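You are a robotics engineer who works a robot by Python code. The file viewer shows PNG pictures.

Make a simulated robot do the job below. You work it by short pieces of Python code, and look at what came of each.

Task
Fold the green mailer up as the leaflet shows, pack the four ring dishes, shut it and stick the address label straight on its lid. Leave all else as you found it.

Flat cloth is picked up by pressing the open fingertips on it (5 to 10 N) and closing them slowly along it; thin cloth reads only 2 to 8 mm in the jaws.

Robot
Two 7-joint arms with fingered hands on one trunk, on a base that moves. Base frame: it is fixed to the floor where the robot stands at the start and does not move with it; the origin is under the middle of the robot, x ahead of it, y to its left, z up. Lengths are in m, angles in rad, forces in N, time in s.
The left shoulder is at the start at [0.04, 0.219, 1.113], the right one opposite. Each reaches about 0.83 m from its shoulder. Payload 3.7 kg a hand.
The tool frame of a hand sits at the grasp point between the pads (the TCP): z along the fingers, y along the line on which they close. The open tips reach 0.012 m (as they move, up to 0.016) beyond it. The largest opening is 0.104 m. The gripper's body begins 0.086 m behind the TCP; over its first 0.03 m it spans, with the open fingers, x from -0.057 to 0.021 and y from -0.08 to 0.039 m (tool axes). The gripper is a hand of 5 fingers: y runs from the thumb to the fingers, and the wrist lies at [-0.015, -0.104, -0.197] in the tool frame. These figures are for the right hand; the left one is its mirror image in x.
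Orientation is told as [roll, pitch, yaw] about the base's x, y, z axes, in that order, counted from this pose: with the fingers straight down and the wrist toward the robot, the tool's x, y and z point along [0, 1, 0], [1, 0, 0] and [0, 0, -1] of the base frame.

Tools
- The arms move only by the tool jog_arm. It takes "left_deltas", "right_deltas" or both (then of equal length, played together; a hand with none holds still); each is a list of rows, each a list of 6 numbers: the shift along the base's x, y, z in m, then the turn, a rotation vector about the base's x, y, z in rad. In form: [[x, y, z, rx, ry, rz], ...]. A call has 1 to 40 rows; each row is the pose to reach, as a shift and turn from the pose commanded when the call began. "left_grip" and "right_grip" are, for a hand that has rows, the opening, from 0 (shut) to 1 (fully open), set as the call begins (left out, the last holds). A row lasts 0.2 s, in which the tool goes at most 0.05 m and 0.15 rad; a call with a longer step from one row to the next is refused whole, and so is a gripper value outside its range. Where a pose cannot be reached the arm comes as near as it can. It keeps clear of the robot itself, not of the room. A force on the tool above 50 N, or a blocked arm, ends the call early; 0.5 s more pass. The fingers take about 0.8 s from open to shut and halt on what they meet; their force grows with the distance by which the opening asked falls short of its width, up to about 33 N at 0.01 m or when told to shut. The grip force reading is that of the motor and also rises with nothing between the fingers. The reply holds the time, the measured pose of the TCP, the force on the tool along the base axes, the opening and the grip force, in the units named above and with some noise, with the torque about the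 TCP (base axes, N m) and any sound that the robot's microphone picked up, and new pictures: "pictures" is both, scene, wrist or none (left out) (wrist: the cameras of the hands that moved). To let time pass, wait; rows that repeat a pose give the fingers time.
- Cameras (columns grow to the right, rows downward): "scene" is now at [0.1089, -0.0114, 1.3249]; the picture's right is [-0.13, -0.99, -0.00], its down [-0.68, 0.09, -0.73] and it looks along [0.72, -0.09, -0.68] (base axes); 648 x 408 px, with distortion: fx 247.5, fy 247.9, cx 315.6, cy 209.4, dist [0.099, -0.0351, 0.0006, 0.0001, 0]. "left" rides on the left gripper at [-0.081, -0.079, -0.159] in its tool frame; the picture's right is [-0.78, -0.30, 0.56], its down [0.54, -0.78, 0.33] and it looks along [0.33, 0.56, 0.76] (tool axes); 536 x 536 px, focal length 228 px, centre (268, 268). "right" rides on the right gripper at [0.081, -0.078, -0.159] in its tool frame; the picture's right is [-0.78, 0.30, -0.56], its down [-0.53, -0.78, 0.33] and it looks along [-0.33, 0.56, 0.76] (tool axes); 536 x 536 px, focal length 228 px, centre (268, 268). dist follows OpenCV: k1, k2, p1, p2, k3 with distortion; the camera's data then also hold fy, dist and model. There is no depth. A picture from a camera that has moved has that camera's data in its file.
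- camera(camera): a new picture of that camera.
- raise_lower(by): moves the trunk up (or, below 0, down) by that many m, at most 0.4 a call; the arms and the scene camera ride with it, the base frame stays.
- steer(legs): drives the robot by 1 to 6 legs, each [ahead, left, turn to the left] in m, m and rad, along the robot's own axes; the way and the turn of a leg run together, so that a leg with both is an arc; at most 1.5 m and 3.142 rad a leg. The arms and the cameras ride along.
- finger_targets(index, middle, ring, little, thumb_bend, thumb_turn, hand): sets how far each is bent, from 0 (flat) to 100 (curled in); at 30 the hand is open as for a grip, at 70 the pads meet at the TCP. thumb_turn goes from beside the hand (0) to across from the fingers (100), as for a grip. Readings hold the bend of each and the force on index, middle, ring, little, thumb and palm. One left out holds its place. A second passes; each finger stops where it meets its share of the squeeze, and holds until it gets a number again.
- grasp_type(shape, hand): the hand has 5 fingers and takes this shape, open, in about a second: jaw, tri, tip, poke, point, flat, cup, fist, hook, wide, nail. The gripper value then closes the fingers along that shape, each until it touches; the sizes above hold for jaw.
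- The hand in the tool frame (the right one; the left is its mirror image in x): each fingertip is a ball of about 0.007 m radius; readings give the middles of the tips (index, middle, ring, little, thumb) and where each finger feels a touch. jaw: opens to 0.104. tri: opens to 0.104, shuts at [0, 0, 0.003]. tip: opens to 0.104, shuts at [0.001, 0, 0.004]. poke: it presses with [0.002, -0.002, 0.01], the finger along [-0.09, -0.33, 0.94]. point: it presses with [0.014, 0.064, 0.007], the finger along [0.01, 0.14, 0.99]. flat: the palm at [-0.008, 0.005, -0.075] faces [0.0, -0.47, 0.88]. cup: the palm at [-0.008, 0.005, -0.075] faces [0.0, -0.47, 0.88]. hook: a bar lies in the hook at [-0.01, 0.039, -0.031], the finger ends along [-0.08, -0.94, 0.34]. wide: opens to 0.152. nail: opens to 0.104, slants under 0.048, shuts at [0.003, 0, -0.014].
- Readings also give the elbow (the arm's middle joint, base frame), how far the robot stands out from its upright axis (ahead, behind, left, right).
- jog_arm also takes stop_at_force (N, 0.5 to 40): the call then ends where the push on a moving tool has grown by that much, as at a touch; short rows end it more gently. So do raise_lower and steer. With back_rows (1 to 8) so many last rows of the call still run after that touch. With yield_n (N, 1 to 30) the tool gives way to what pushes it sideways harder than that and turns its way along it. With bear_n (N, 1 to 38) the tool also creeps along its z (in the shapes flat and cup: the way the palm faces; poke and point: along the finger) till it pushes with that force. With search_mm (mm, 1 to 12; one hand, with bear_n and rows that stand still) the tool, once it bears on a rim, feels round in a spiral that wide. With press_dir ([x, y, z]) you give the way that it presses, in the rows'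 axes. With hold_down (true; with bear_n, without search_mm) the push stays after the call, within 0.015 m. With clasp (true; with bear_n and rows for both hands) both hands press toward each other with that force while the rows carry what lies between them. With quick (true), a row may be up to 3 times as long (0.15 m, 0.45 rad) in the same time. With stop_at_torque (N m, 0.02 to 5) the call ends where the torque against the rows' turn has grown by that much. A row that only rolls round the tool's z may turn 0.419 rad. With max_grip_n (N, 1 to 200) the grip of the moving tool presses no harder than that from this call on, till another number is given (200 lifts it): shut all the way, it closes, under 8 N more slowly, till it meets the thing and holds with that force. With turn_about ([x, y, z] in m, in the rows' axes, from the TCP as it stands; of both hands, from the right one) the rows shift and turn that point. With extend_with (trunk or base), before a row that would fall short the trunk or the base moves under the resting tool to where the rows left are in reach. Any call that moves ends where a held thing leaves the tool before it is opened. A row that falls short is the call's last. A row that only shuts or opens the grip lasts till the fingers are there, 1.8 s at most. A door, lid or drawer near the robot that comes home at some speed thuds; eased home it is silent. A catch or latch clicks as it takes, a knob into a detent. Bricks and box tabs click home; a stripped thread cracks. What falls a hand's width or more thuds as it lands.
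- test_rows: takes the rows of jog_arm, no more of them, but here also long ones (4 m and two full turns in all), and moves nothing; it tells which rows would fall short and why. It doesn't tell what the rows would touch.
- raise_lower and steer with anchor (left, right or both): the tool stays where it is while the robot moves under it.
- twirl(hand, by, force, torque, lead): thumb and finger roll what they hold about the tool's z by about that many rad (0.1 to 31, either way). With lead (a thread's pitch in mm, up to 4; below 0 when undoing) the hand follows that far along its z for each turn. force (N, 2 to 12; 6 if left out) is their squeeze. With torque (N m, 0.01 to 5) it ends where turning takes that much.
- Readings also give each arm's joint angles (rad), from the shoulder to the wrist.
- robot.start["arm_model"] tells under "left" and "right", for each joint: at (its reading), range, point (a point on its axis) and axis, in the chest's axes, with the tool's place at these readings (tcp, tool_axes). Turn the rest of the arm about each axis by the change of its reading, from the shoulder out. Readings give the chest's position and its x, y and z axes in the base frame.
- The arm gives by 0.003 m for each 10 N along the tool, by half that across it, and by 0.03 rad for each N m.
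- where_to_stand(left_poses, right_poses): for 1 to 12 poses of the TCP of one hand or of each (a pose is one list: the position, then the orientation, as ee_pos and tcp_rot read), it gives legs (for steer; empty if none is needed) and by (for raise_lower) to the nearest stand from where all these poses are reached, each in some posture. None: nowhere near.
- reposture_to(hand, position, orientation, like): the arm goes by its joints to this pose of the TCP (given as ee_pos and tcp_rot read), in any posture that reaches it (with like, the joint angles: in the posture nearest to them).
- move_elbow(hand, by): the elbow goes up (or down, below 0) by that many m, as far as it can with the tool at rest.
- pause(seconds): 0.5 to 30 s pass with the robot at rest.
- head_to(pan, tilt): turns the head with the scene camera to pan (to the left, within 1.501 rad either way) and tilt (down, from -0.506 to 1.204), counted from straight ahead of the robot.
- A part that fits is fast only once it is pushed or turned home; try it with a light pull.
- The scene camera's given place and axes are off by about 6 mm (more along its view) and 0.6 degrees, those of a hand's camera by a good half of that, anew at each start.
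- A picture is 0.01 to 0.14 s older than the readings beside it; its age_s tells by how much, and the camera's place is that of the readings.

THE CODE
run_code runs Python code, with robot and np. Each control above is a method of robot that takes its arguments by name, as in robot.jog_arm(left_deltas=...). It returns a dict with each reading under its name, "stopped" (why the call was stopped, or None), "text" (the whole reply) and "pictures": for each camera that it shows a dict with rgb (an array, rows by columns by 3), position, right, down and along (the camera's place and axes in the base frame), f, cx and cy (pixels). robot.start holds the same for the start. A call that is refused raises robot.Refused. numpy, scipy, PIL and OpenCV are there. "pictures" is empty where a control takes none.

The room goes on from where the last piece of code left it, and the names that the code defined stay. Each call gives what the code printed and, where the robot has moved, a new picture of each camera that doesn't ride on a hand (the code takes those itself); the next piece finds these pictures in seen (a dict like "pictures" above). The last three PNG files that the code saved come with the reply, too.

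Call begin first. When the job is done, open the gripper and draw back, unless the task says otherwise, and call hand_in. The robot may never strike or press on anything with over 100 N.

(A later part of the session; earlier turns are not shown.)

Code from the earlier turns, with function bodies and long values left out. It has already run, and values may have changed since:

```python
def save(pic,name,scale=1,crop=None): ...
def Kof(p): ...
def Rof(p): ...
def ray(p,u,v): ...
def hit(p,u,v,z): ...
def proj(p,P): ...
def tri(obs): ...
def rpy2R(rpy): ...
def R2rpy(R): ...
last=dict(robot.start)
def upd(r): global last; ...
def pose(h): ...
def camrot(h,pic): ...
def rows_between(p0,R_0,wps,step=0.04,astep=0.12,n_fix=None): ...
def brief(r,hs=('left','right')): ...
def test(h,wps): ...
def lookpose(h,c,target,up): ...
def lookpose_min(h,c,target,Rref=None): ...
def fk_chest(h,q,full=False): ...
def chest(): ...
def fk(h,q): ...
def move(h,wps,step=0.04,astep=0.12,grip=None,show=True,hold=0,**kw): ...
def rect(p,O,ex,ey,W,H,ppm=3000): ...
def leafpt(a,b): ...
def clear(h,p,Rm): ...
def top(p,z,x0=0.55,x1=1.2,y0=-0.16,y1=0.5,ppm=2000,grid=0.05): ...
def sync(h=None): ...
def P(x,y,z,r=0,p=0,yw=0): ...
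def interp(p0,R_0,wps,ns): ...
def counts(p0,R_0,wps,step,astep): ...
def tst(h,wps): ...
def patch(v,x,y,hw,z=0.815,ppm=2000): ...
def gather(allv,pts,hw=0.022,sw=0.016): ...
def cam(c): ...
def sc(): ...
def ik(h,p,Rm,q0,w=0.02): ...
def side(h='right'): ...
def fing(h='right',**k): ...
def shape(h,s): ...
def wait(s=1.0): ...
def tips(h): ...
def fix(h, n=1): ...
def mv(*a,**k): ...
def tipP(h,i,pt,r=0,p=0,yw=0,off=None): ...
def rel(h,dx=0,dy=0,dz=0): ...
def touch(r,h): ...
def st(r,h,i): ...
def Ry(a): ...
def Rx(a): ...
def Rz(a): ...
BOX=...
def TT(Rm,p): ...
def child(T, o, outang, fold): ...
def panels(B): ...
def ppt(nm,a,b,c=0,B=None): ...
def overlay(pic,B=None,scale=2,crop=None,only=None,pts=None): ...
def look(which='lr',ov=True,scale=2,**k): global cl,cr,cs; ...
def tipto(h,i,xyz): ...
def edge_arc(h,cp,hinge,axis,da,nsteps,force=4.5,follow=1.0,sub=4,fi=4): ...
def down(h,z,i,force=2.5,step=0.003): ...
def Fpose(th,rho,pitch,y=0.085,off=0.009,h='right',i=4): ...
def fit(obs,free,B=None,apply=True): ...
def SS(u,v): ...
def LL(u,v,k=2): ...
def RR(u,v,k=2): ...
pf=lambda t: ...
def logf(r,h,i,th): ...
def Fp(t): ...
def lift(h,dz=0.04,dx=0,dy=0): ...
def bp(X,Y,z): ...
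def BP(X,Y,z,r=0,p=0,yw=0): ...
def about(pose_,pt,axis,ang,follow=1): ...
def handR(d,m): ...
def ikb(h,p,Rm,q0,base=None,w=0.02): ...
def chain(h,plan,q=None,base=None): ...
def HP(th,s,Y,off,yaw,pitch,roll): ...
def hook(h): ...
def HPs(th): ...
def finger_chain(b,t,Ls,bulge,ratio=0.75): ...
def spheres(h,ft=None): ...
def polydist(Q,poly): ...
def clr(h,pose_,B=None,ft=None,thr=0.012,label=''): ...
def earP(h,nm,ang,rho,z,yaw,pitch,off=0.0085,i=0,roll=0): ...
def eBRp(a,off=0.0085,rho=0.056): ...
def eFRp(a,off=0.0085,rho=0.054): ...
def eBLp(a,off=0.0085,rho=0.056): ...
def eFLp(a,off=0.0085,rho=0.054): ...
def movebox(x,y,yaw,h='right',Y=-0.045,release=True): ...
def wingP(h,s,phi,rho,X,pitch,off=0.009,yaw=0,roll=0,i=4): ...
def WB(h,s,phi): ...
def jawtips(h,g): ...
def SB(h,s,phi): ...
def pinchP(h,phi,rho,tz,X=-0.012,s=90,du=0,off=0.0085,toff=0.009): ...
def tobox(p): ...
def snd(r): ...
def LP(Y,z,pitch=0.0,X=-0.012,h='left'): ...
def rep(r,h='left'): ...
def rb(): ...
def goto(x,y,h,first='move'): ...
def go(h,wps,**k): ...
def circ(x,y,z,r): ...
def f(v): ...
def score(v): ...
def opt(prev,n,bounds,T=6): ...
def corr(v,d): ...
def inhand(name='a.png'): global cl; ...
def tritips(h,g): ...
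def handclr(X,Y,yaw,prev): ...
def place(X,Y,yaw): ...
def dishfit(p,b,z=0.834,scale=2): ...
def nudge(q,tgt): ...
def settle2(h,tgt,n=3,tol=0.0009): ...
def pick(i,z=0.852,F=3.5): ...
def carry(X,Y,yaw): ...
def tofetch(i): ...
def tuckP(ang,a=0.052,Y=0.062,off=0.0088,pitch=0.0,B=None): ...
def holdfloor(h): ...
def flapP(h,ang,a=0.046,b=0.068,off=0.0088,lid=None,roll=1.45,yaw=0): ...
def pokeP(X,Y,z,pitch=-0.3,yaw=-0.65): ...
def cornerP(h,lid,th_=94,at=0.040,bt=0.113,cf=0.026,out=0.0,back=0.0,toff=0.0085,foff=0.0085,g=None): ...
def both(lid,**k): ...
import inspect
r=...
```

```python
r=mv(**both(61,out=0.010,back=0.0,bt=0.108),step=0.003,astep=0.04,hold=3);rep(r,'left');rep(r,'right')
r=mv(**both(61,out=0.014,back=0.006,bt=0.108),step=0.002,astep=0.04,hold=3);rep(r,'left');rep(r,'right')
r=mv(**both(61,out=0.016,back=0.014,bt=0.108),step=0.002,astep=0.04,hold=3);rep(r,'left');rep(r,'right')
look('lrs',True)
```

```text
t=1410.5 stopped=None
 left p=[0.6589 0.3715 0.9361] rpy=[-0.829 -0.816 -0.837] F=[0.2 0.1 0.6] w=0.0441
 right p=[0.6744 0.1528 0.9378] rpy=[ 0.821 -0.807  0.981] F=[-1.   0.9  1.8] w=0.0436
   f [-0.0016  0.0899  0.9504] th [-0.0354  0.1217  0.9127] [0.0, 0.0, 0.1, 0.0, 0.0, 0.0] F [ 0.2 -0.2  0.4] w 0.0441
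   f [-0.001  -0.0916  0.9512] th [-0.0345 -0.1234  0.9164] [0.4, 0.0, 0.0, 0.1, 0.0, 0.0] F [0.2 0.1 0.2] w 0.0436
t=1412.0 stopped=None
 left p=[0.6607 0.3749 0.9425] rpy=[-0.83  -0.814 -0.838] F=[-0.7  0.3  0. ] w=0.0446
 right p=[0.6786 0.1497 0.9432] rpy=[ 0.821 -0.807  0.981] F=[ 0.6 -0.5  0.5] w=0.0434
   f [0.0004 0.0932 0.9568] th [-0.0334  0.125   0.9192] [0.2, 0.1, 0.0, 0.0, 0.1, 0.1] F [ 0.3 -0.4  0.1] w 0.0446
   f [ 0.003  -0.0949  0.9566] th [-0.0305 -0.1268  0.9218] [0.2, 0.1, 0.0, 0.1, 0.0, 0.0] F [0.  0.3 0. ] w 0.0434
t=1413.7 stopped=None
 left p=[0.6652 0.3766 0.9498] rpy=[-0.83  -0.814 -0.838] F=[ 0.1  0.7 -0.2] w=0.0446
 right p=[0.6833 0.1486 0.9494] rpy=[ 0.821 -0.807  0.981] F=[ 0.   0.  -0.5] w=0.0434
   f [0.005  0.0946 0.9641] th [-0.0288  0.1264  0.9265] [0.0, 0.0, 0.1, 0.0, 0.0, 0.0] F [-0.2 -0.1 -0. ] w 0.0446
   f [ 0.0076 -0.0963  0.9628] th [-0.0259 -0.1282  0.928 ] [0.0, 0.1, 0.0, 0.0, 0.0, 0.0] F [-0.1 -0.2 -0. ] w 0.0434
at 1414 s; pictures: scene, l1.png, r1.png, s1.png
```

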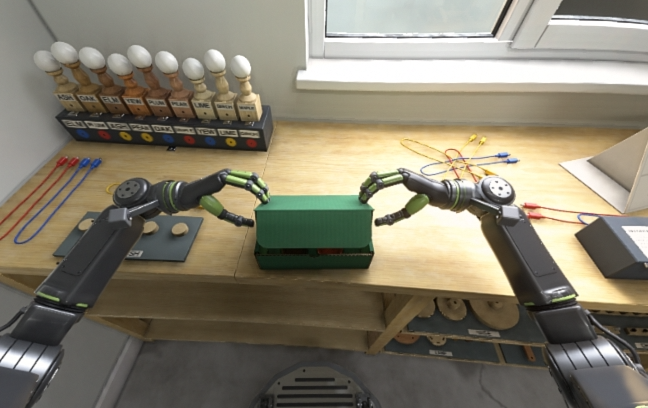

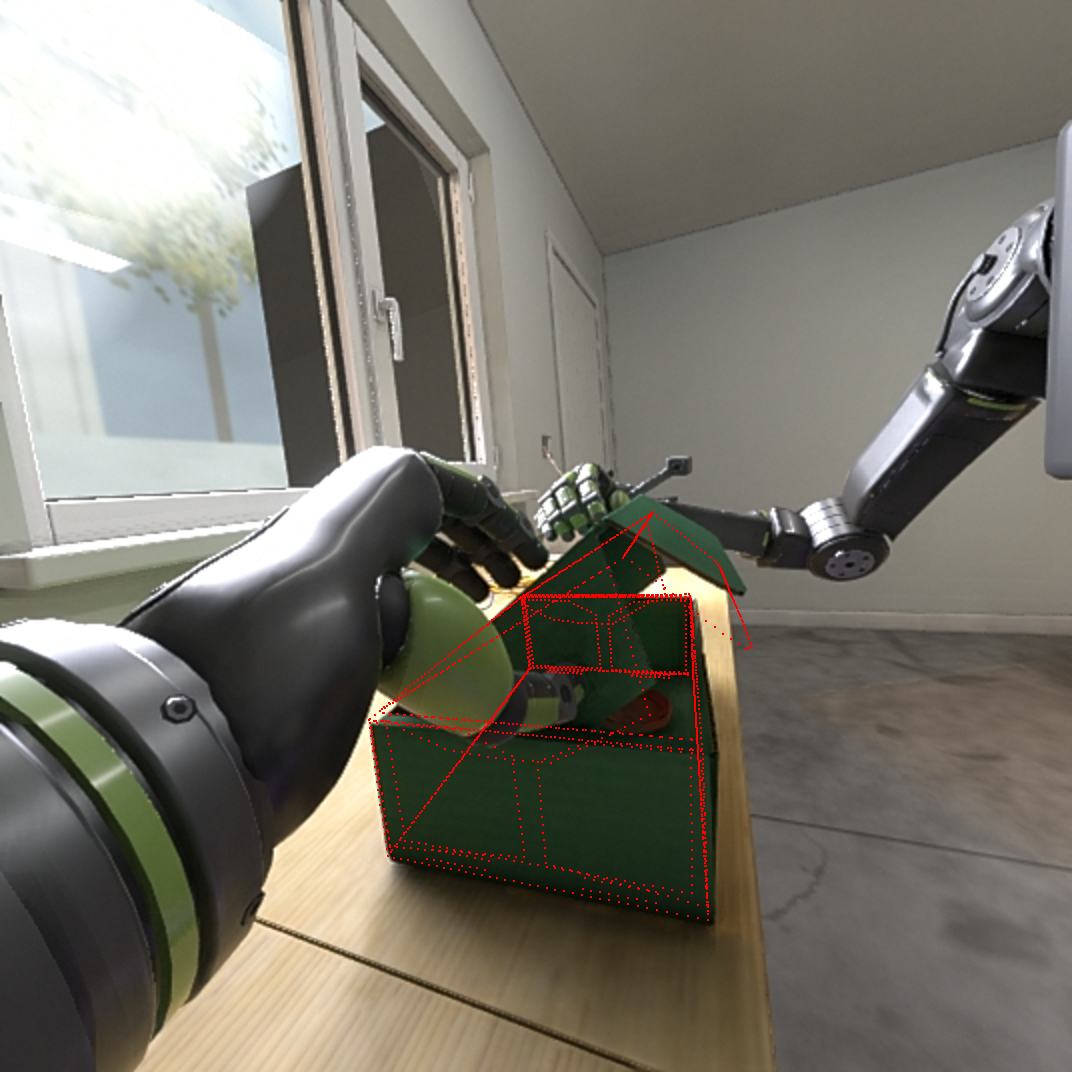

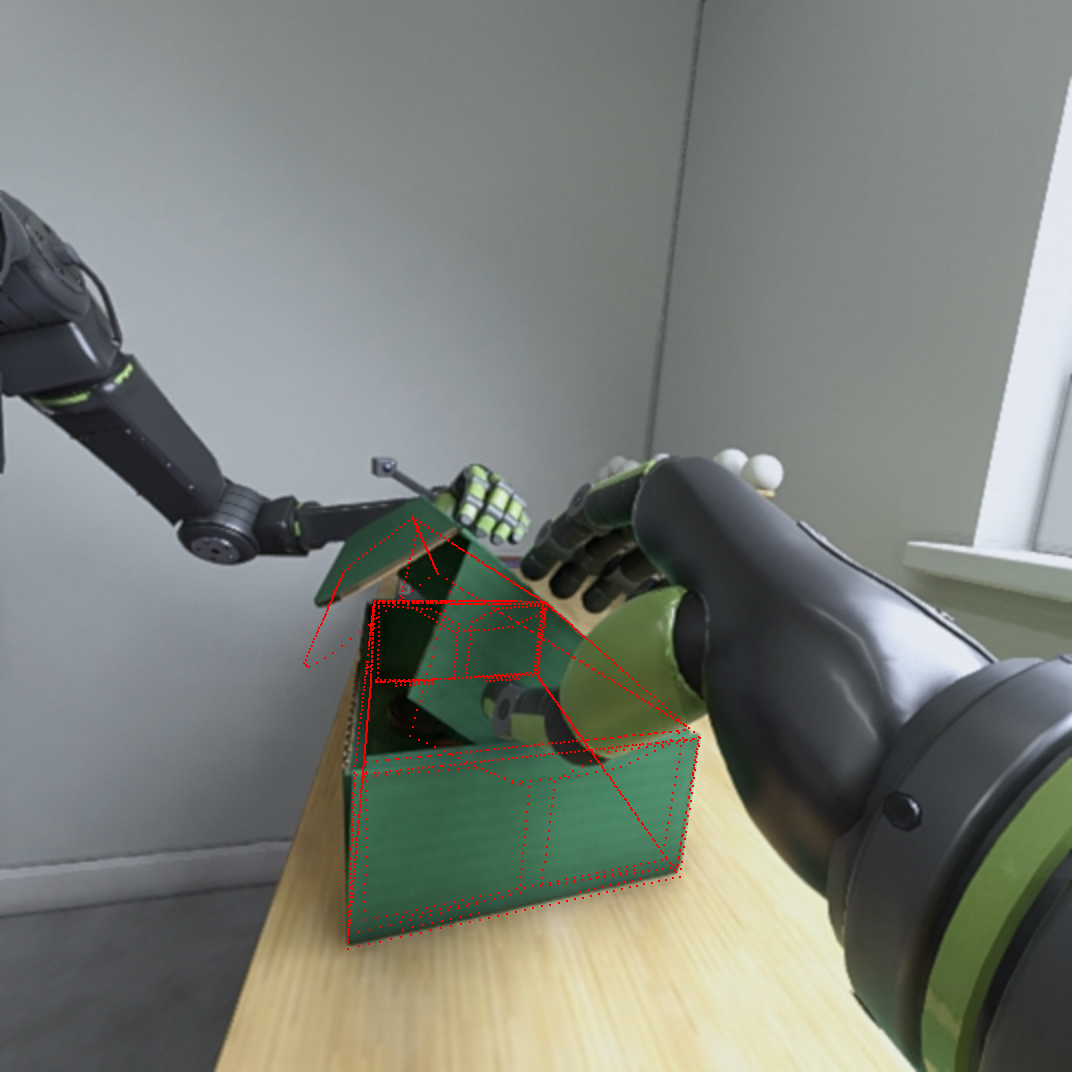

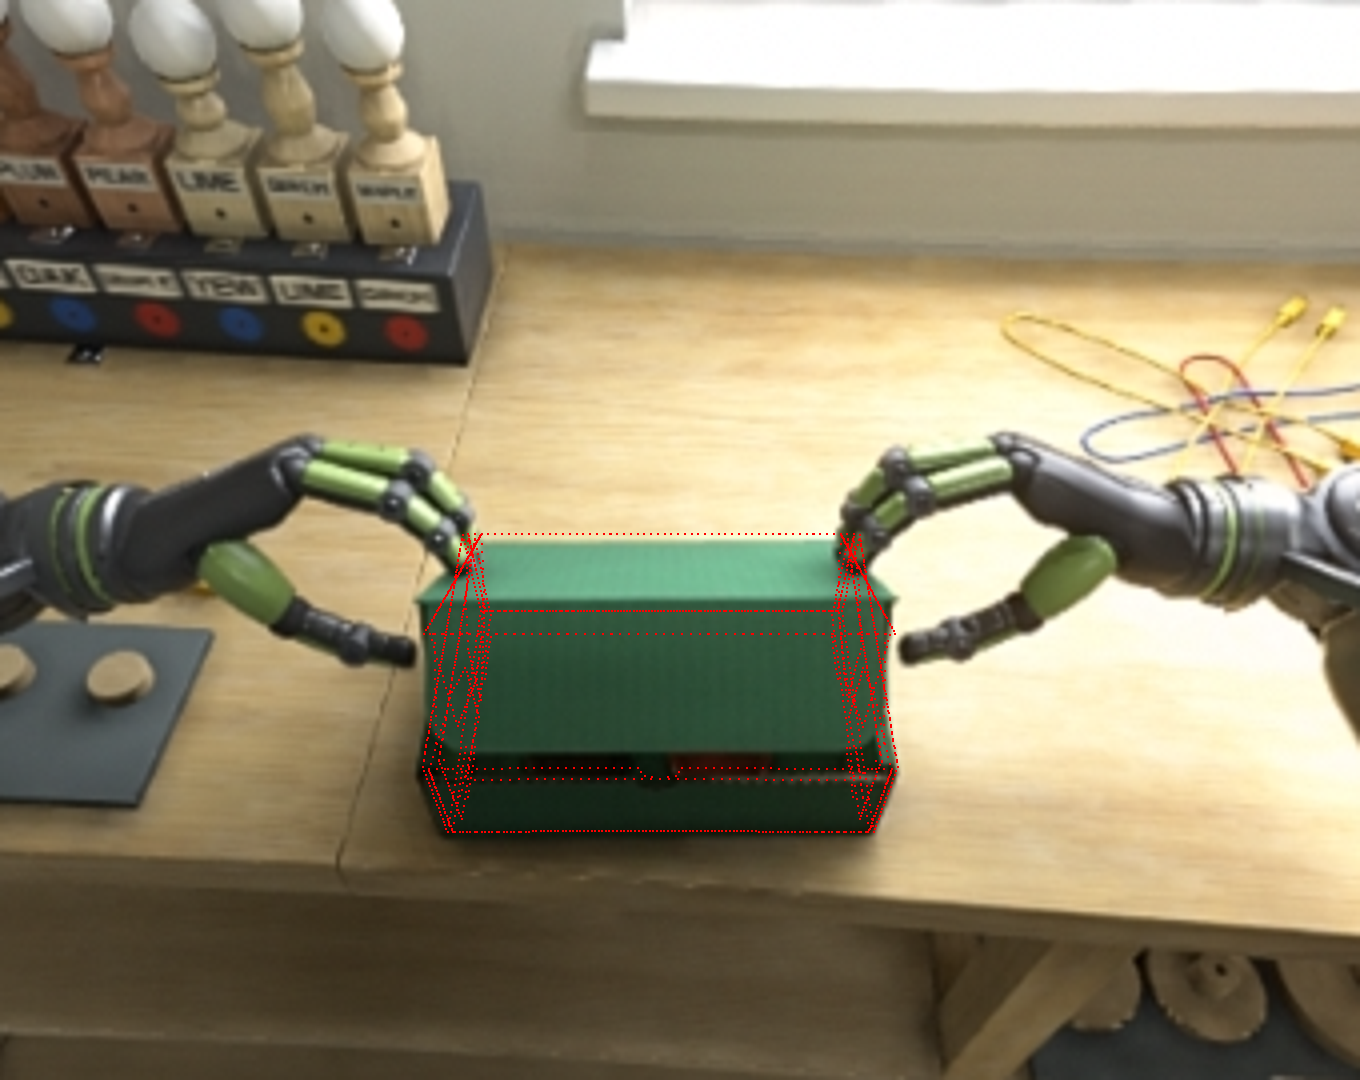

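```python
r=mv(**both(61,out=0.018,back=0.026,bt=0.108),step=0.003,astep=0.04,hold=3);rep(r,'left');rep(r,'right')
r=mv(**both(61,out=0.06,back=0.032,bt=0.108),step=0.008,astep=0.04,hold=3);rep(r,'left');rep(r,'right')
BOX['lid']=54;BOX['tuck']=69;BOX['dL']=BOX['dR']=90
look('lrs',True)
```

```text
t=1415.4 stopped=None
 left p=[0.6713 0.379  0.9599] rpy=[-0.83  -0.814 -0.838] F=[ 0.   0.1 -0.2] w=0.0446
 right p=[0.6885 0.147  0.9582] rpy=[ 0.821 -0.807  0.981] F=[-1.   0.3 -0.3] w=0.0434
   f [0.0113 0.0965 0.9742] th [-0.0226  0.1284  0.9366] [0.0, 0.1, 0.0, 0.0, 0.1, 0.0] F [-0.4  0.  -0.3] w 0.0446
   f [ 0.0127 -0.0983  0.9716] th [-0.0208 -0.1301  0.9368] [0.0, 0.1, 0.0, 0.1, 0.1, 0.0] F [-0.1  0.2 -0.1] w 0.0434
t=1417.3 stopped=None
 left p=[0.6716 0.4222 0.9644] rpy=[-0.83  -0.816 -0.837] F=[-0.4 -0.6 -0.3] w=0.0446
 right p=[0.6945 0.1029 0.9651] rpy=[ 0.821 -0.807  0.981] F=[ 0.4 -0.4  0.2] w=0.0434
   f [0.0145 0.1397 0.9787] th [-0.0194  0.1714  0.941 ] [0.0, 0.0, 0.0, 0.0, 0.1, 0.1] F [-0.1  0.2  0.3] w 0.0446
   f [ 0.0157 -0.1427  0.9785] th [-0.0178 -0.1745  0.9437] [0.1, 0.0, 0.0, 0.0, 0.0, 0.0] F [-0.1  0.4  0.1] w 0.0434
at 1417 s; pictures: scene, l1.png, r1.png, s1.png
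```

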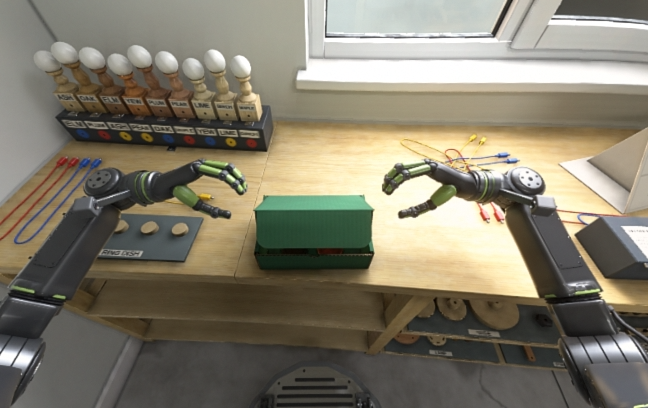

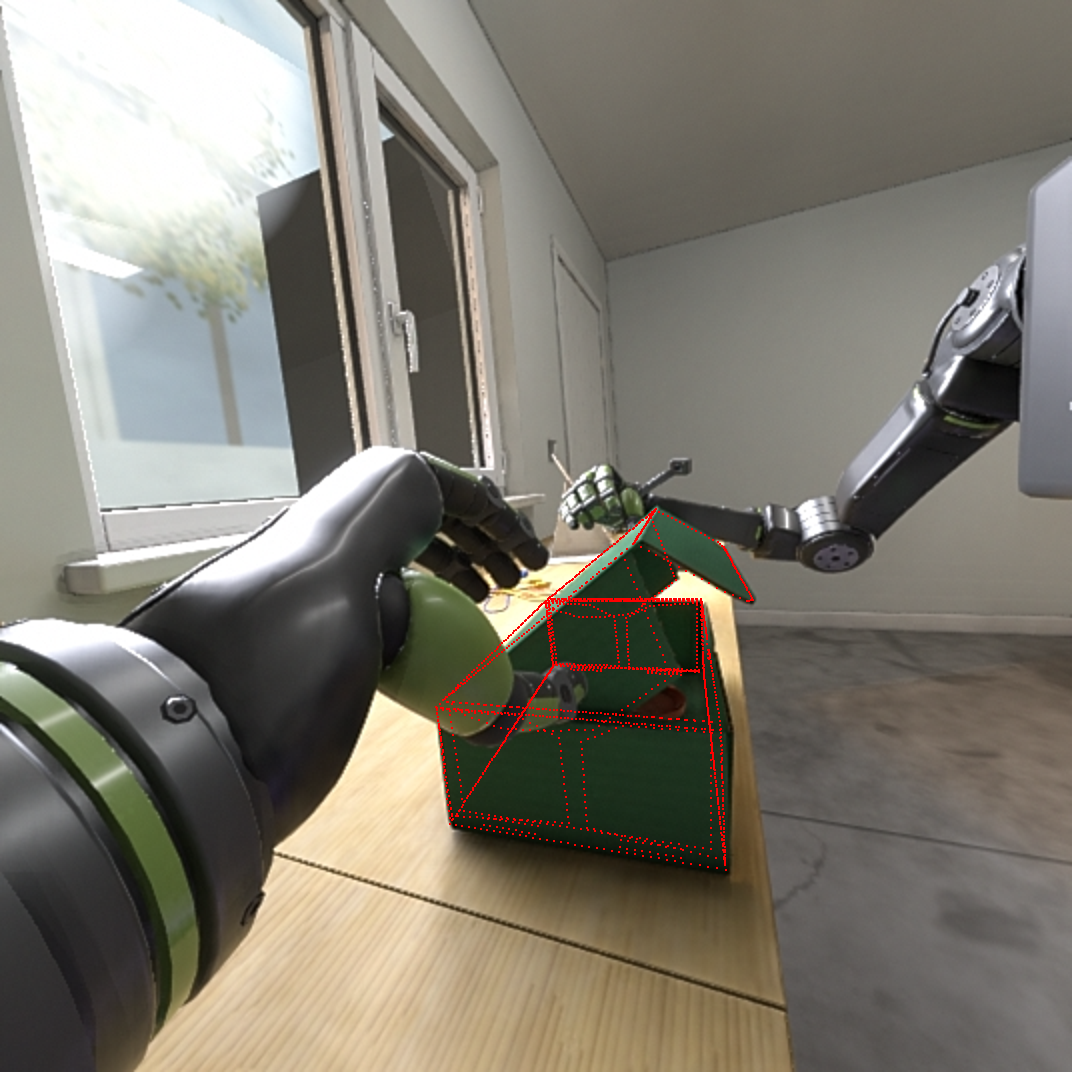

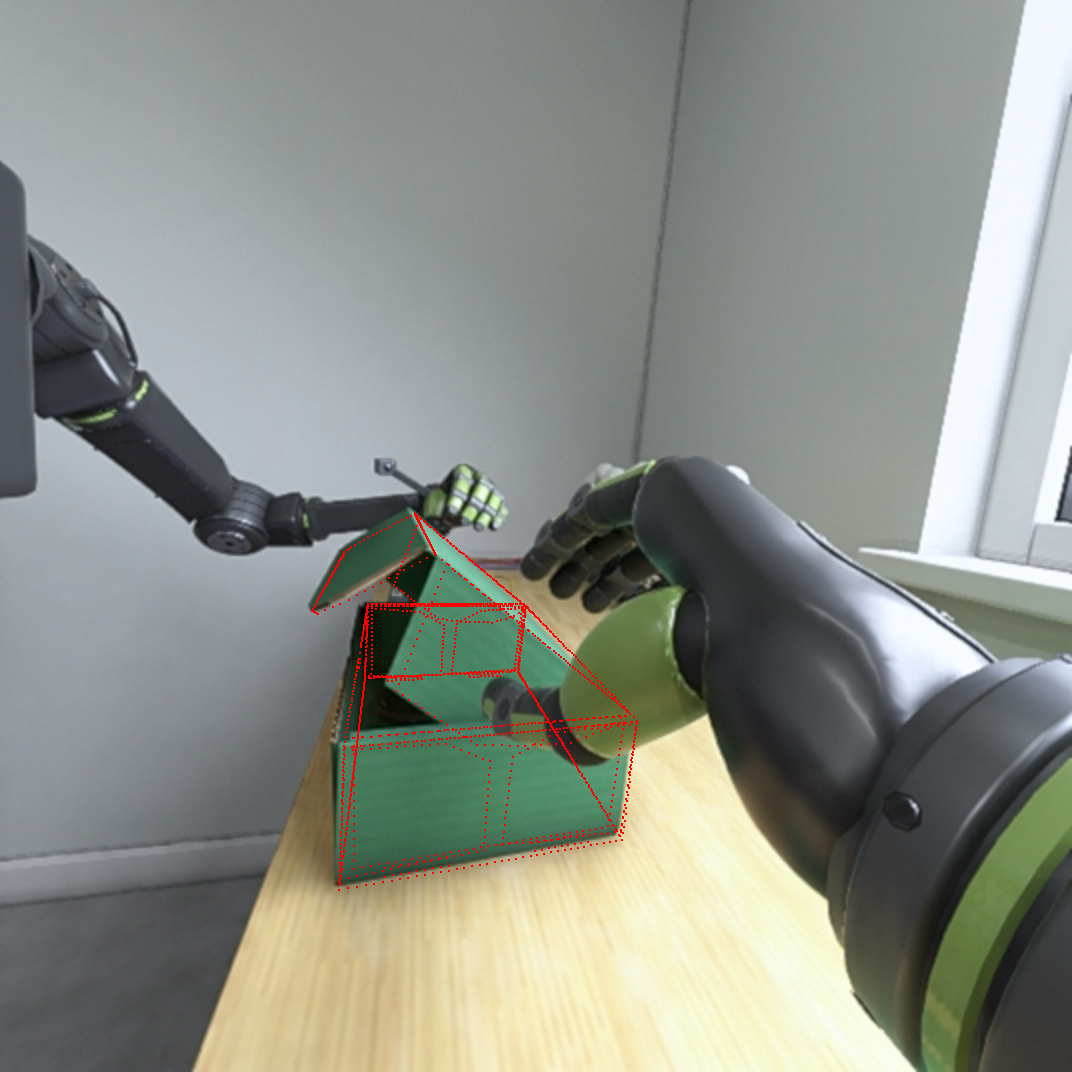

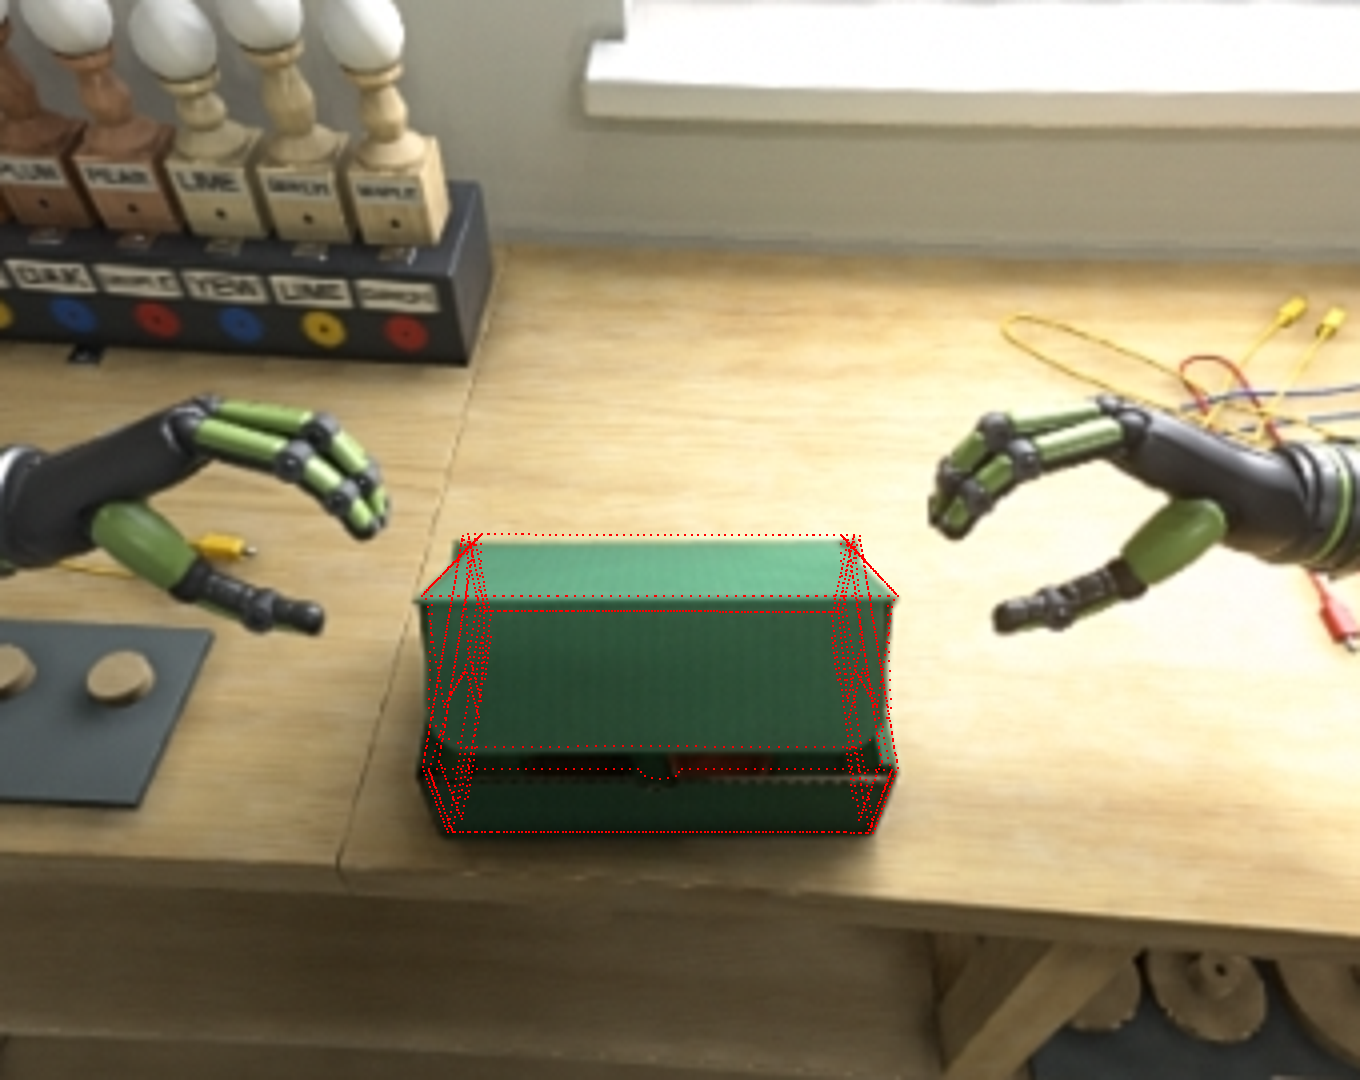

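```python
BOX['lid']=54.5;BOX['F']=88
def tkP(lid,tuck,at=0.046,Y=0.0,Lg=0.066,toff=0.0085,foff=0.0085):
    B=dict(BOX);B['lid']=lid;B['tuck']=tuck
    T_=ppt('tuck',at,Y,-toff,B)
    cfs=np.linspace(-0.01,0.08,901);TL=panels(B)['lid'][0]
    Fs=np.array([(TL@np.array([0.15-c,Y,-foff,1]))[:3] for c in cfs])
    i=np.argmin(abs(np.linalg.norm(Fs-T_,axis=1)-Lg));F_=Fs[i]
    y=(F_-T_)/np.linalg.norm(F_-T_);x=Rz(BOX['yaw'])@np.array([0,1,0]);z=np.cross(x,y);Rm=np.array([x,y,z]).T
    g=(Lg-0.015)/0.104
    return (T_-Rm@np.array(jawtips('right',g)[4]),Rm),g,cfs[i]
for lid,tk in ((54.5,55),(54.5,69),(57,85),(60,102),(66,102),(71,102)):
    p_,g,cf=tkP(lid,tk,Lg=0.07);B=dict(BOX);B['lid']=lid;B['tuck']=max(tk,69)
    print(lid,tk,np.round(tobox(p_[0]),4),np.round(R2rpy(p_[1]),3),round(g,3),round(cf,3),'tip',np.round(tobox(ppt('tuck',0.067,0,0,B)),4))
    clr('right',p_,B,jawtips('right',g))
print(rb(),last['right_joint angles'] if 'right_joint angles' in last else [k for k in last])
```

```text
54.5 55 [-0.0517  0.      0.9811] [-0.     0.015  0.067] 0.529 0.023 tip [-0.0977 -0.      0.9492]
 ['lid-mid3 -1', 'lid-idx3 -1', 'lid-ring3 3', 'tuck-th3 11']
54.5 69 [-0.0495  0.      0.9747] [ 0.    -0.117  0.067] 0.529 0.026 tip [-0.0977 -0.      0.9492]
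 ['lid-idx3 -1', 'lid-mid3 -1', 'lid-ring3 3', 'tuck-th3 -0']
57 85 [-0.0471  0.      0.9617] [ 0.    -0.269  0.067] 0.529 0.033 tip [-0.0873  0.      0.9277]
 ['lid-mid3 -0', 'lid-idx3 -0', 'lid-ring3 3', 'tuck-th3 -0']
60 102 [-0.0402  0.      0.9476] [ 0.    -0.36   0.067] 0.529 0.044 tip [-0.0714  0.      0.9097]
 ['lid-idx3 -0', 'lid-mid3 -0', 'lid-ring3 3', 'tuck-th3 -0']
66 102 [-0.0451  0.      0.9349] [ 0.    -0.465  0.067] 0.529 0.044 tip [-0.0721  0.      0.8939]
 ['lid-mid3 -0', 'lid-idx3 -0', 'lid-ring3 3', 'tuck-th3 -0']
71 102 [-0.0481 -0.      0.9239] [ 0.    -0.552  0.067] 0.529 0.044 tip [-0.0715  0.      0.8807]
 ['F-th3 5', 'lid-mid3 -0', 'lid-idx3 -0', 'lid-ring3 3', 'tuck-th3 -0']
[0.2645 0.2301 0.075 ] [0.396, 0.654, -0.176, 1.555, 2.281, -1.393, -0.775]
at 1417 s; pictures: none, as the robot has not moved
```

```python
Lg=0.066
pR0=BP(-0.02,-0.20,1.05,0,0,0)
pR1=BP(-0.075,0,1.04,0,0,0)
seq=[tkP(54.5,55,Lg=Lg)[0],tkP(54.5,69,Lg=Lg)[0],tkP(60,102,Lg=Lg)[0],tkP(72,102,Lg=Lg)[0]]
tst('right',[pR0]);tst('right',[pR0,pR1]+seq)
pL0=BP(0.04,0.20,1.04,0,0,-np.pi/2)
bs=lambda X,z,Y=0.03: BP(X,Y,z,0,0,-np.pi/2-0.04)
tst('left',[pL0]);tst('left',[pL0,bs(0.12,1.0,0.08),bs(0.11,0.885),bs(0.093,0.885)])
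print(last['left_joint angles'],last['right_joint angles'])
for X in (0.11,0.095,0.092): clr('left',bs(X,0.885),BOX,jawtips('left',1.0),label=str(X))
print(np.round([tobox(bs(0.093,0.885)[0]+bs(0.093,0.885)[1]@np.array(t)) for t in jawtips('left',1.0)],4))
```

```text
every row is in reach
every row is in reach
every row is in reach
every row is in reach
[0.436, 0.747, -0.323, 1.55, 2.41, -1.309, -0.86] [0.396, 0.654, -0.176, 1.555, 2.281, -1.393, -0.775]
0.11 []
0.095 ['B-idx3 -1', 'B-idx2 0', 'B-th3 8', 'lid-idx3 -1', 'lid-idx2 0', 'lid-th3 8']
0.092 ['B-idx3 -4', 'B-idx2 -2', 'B-th3 5', 'lid-idx3 -4', 'lid-idx2 -2', 'lid-th3 5']
[[ 0.0846 -0.0287  0.881 ]
 [ 0.1016 -0.0294  0.881 ]
 [ 0.1181 -0.0311  0.885 ]
 [ 0.1331 -0.0307  0.903 ]
 [ 0.0954  0.09    0.882 ]]
at 1417 s; pictures: scene
```

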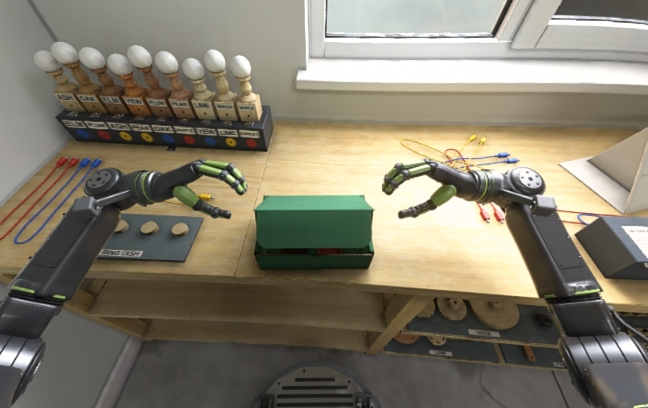

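```python
bs=lambda X,z,Y=0.03: BP(X,Y,z,0,0,-np.pi/2+0.05)
for X in (0.095,0.092,0.090): clr('left',bs(X,0.885),BOX,jawtips('left',1.0),label=str(X))
go('left',[BP(0.04,0.22,1.04,0,0,-np.pi/2)],lg=1.0,step=0.03,astep=0.1)
go('left',[bs(0.125,1.0,0.10),bs(0.115,0.95,0.04),bs(0.110,0.886)],step=0.02,astep=0.1,hold=2)
gT=tkP(54.5,55,Lg=Lg)[1]
go('right',[pR0],rg=gT,step=0.03,astep=0.1)
go('right',[pR1],step=0.03,astep=0.1,hold=2)
print(np.round([tobox(t) for t in tips('left')],4));print(np.round([tobox(t) for t in tips('right')],4))
print(last['left_joint angles'],last['right_joint angles'])
look('lrs',True)
```

```text
0.095 ['B-th3 3', 'B-idx3 4', 'B-idx2 5', 'lid-th3 3', 'lid-idx3 4', 'lid-idx2 5']
0.092 ['B-th3 1', 'B-idx3 1', 'B-idx2 2', 'lid-th3 1', 'lid-idx3 1', 'lid-idx2 2']
0.09 ['B-th3 -1', 'B-idx3 -1', 'B-idx2 0', 'lid-th3 -1', 'lid-idx3 -1', 'lid-idx2 0']
t=1420.1 stopped=None
 left p=[0.7136 0.4844 1.0403] rpy=[-0.009 -0.008 -1.507] F=[-0.3 -1.2  1. ] w=0.0957
t=1424.7 stopped=None
 left p=[0.7975 0.2993 0.8858] rpy=[-0.002  0.003 -1.455] F=[ 0.  -0.2 -0.7] w=0.0957
t=1429.1 stopped=None
 right p=[0.6838 0.0626 1.0497] rpy=[0.002 0.005 0.066] F=[-0.4 -0.1  0.3] w=0.0497
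t=1431.5 stopped=None
 right p=[0.614  0.259  1.0393] rpy=[0.    0.005 0.068] F=[-0.1  0.3  0.4] w=0.0495
[[ 0.1072 -0.0293  0.883 ]
 [ 0.1237 -0.0291  0.8824]
 [ 0.1406 -0.029   0.886 ]
 [ 0.1563 -0.0251  0.9043]
 [ 0.108   0.0895  0.8851]]
[[-0.0417  0.0064  1.0348]
 [-0.0421 -0.0118  1.0349]
 [-0.0417 -0.0277  1.0392]
 [-0.0403 -0.0432  1.0515]
 [-0.1071 -0.      1.0365]]
[1.115, 0.335, -0.934, 1.276, 1.459, -1.395, -0.785] [1.925, 0.305, -1.484, 2.227, 1.349, -1.742, 1.895]
at 1433 s; pictures: scene, l1.png, r1.png, s1.png
```

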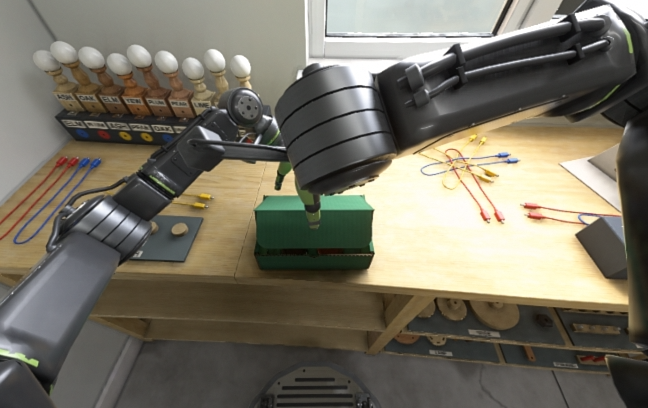

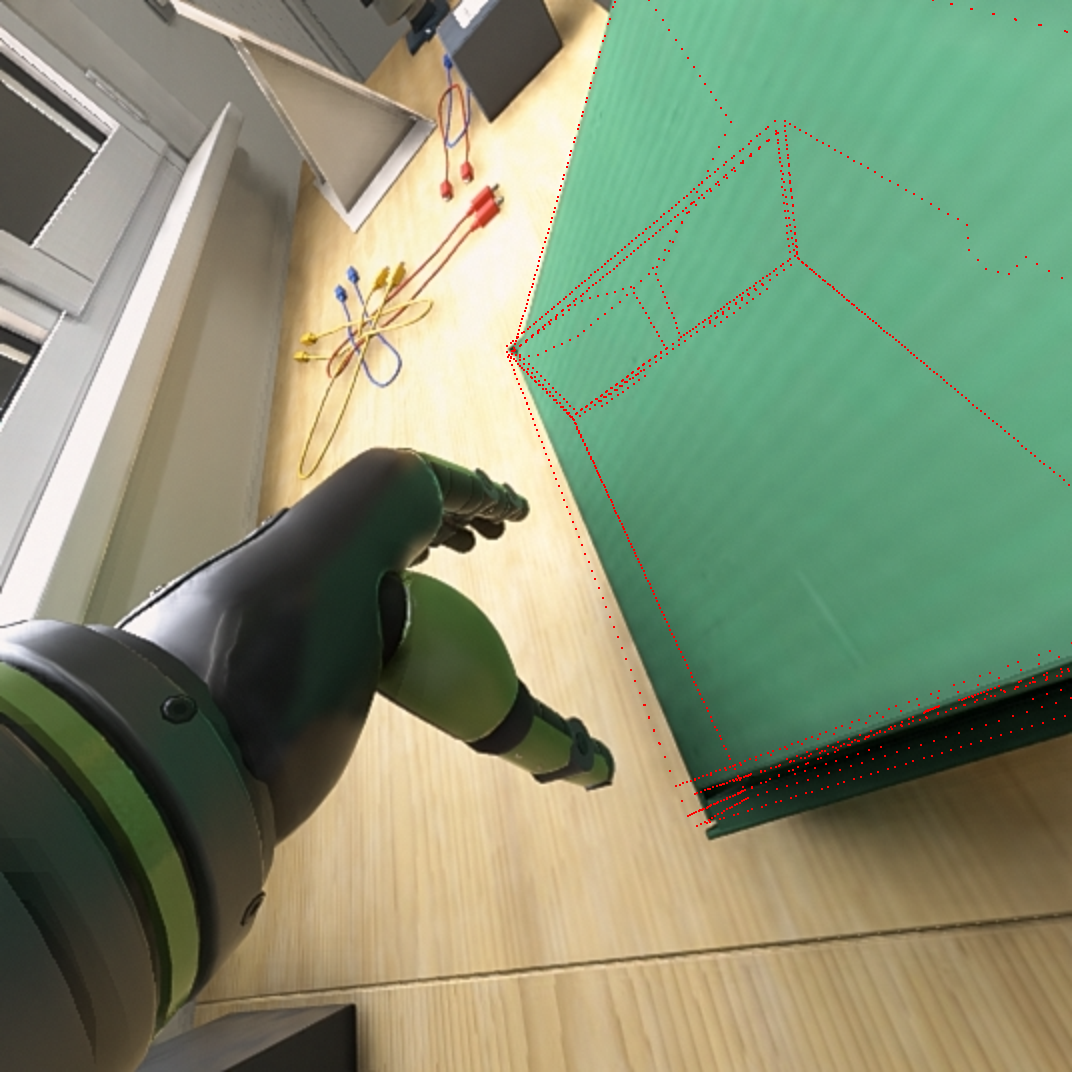

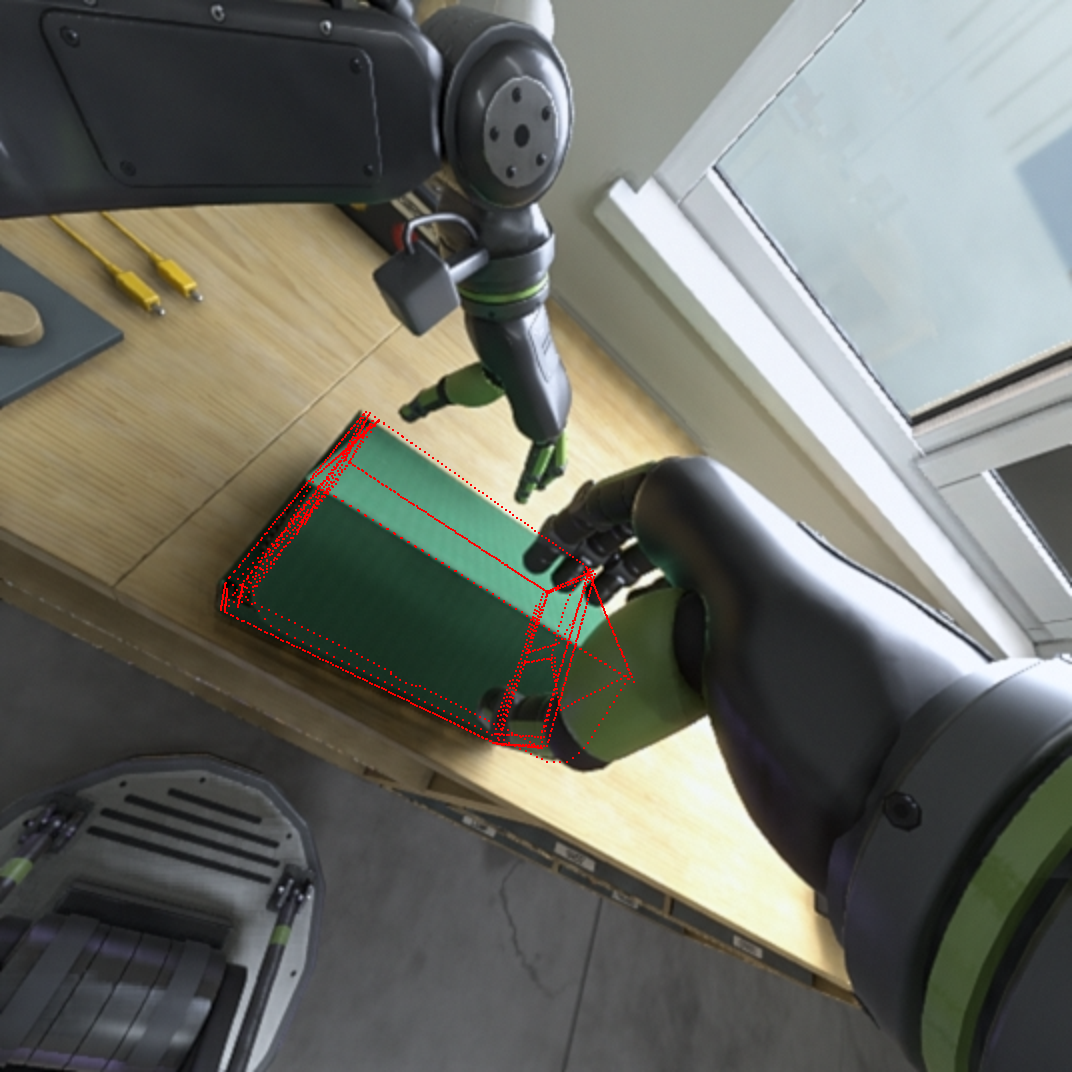

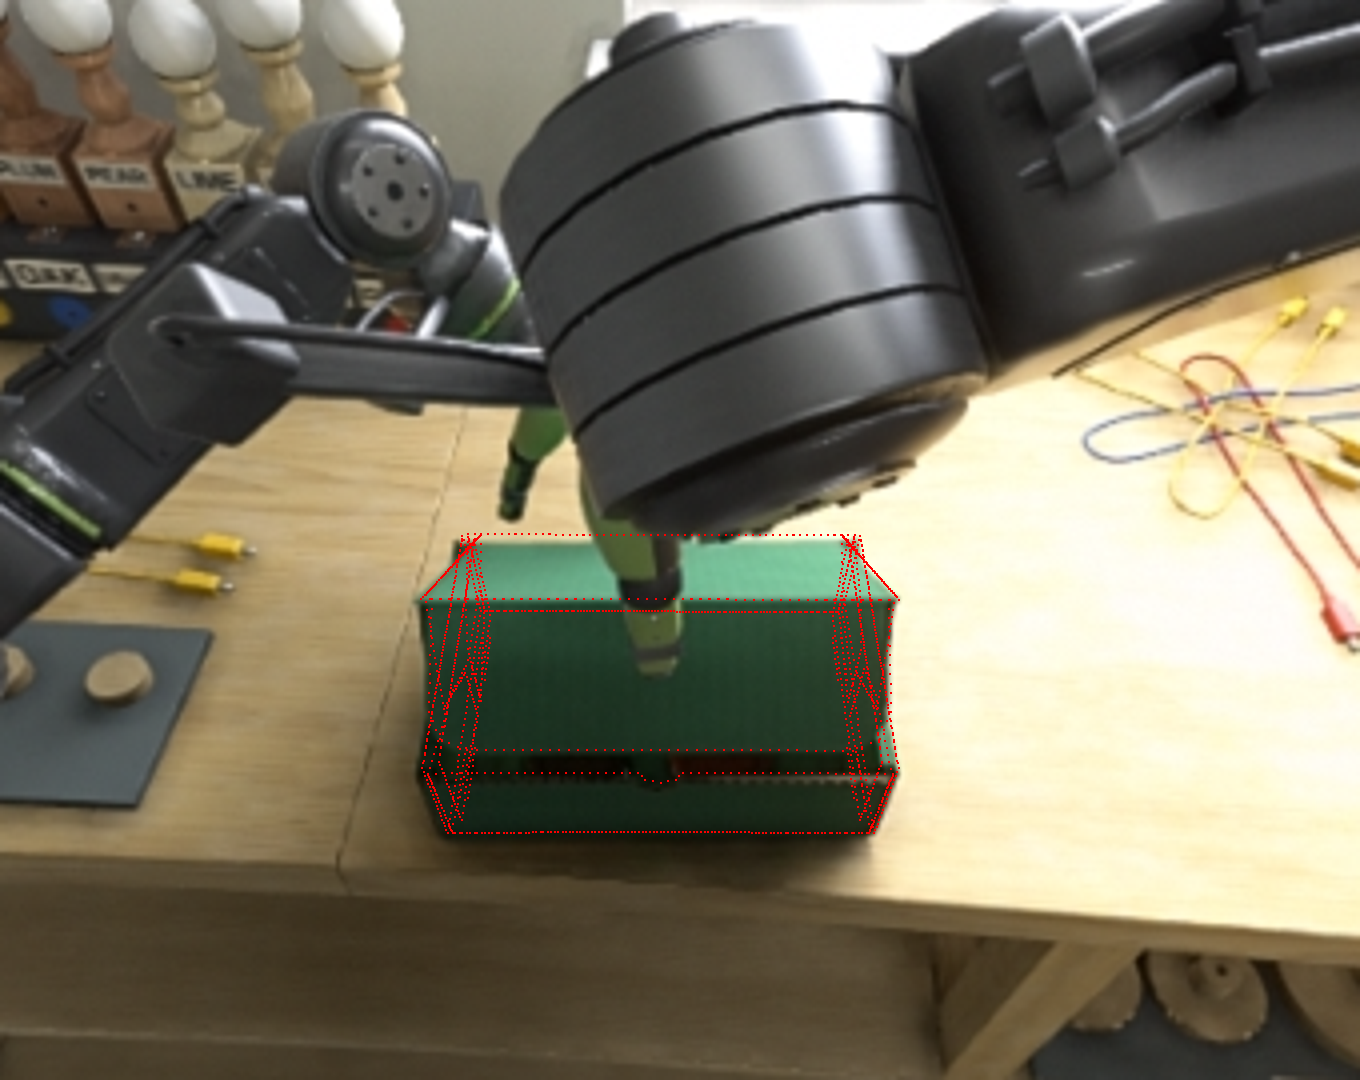

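```python
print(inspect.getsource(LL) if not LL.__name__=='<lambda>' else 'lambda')
obs=[LL(700,793)+('lid',0,0.1072),LL(513,350)+('lid',0,-0.1072),LL(708,838)+('sL',0.074,-0.077),
     SS(417,601)+('lid',0.15,0.1072),SS(895,601)+('lid',0.15,-0.1072),SS(447,836)+('base',-0.077,0.118),SS(878,836)+('base',-0.077,-0.118),
     RR(309,481)+('lid',0.15,0.1072),RR(364,411)+('sL',0.074,-0.077),RR(222,612)+('base',-0.077,0.118)]
fit(obs,['x','y','yaw','B','lid'],apply=False)
```

```text
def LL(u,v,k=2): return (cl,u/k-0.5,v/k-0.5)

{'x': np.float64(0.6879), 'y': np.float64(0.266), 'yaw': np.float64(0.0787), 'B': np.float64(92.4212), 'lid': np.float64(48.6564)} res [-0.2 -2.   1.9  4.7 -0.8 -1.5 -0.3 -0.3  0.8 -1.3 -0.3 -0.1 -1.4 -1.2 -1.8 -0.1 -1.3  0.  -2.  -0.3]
at 1433 s; pictures: none, as the robot has not moved
```

```python
BOX['B']=91.5
fit(obs,['x','y','yaw','lid'])
print(np.round(tobox(ppt('lid',0,0)),4),np.round(tobox(ppt('lid',0.15,0)),4),np.round(tobox(ppt('tuck',0.067,0)),4))
r=mv(left=bs(0.0885,0.887),step=0.003,hold=3);rep(r,'left')
print(np.round([tobox(t) for t in tips('left')],4))
l0=BOX['lid']
p_=tkP(l0,62,Lg=Lg)[0]
go('right',[(p_[0]+np.array([0,0,0.012]),p_[1])],step=0.008,astep=0.05,hold=2)
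print(np.round([tobox(t) for t in tips('right')],4))
look('lrs',True)
```

```text
{'x': np.float64(0.6873), 'y': np.float64(0.266), 'yaw': np.float64(0.0774), 'lid': np.float64(49.8019)} res [-1.3 -1.7  1.5  4.8  0.  -1.9 -0.3 -0.3  0.7 -1.2 -0.4  0.1 -1.4 -0.8 -1.8 -0.2 -1.4  0.2 -2.3 -0. ]
[0.0751 0.     0.8945] [-0.042   0.      0.9883] [-0.0998  0.      0.9545]
t=1438.3 stopped=None
 left p=[0.7721 0.302  0.8861] rpy=[-0.001 -0.001 -1.448] F=[0.3 0.1 0.1] w=0.0957
   f [ 0.1004 -0.0291  0.8826] th [0.0851 0.0895 0.885 ] [0.1, 0.1, 0.1, 0.0, 0.0, 0.0] F [-0.  0.  0.] w 0.0957
[[ 0.0839 -0.0292  0.8832]
 [ 0.1004 -0.0291  0.8826]
 [ 0.1173 -0.0291  0.8862]
 [ 0.133  -0.0252  0.9045]
 [ 0.0851  0.0895  0.885 ]]
t=1440.8 stopped=None
 right p=[0.634  0.2617 0.9961] rpy=[ 0.003 -0.07   0.075] F=[-0.3 -0.4  0.1] w=0.0495
[[-0.0205  0.0064  0.9941]
 [-0.021  -0.0118  0.9941]
 [-0.021  -0.0277  0.9984]
 [-0.0205 -0.0432  1.0107]
 [-0.0859  0.0003  0.9908]]
at 1443 s; pictures: scene, l1.png, r1.png, s1.png
```

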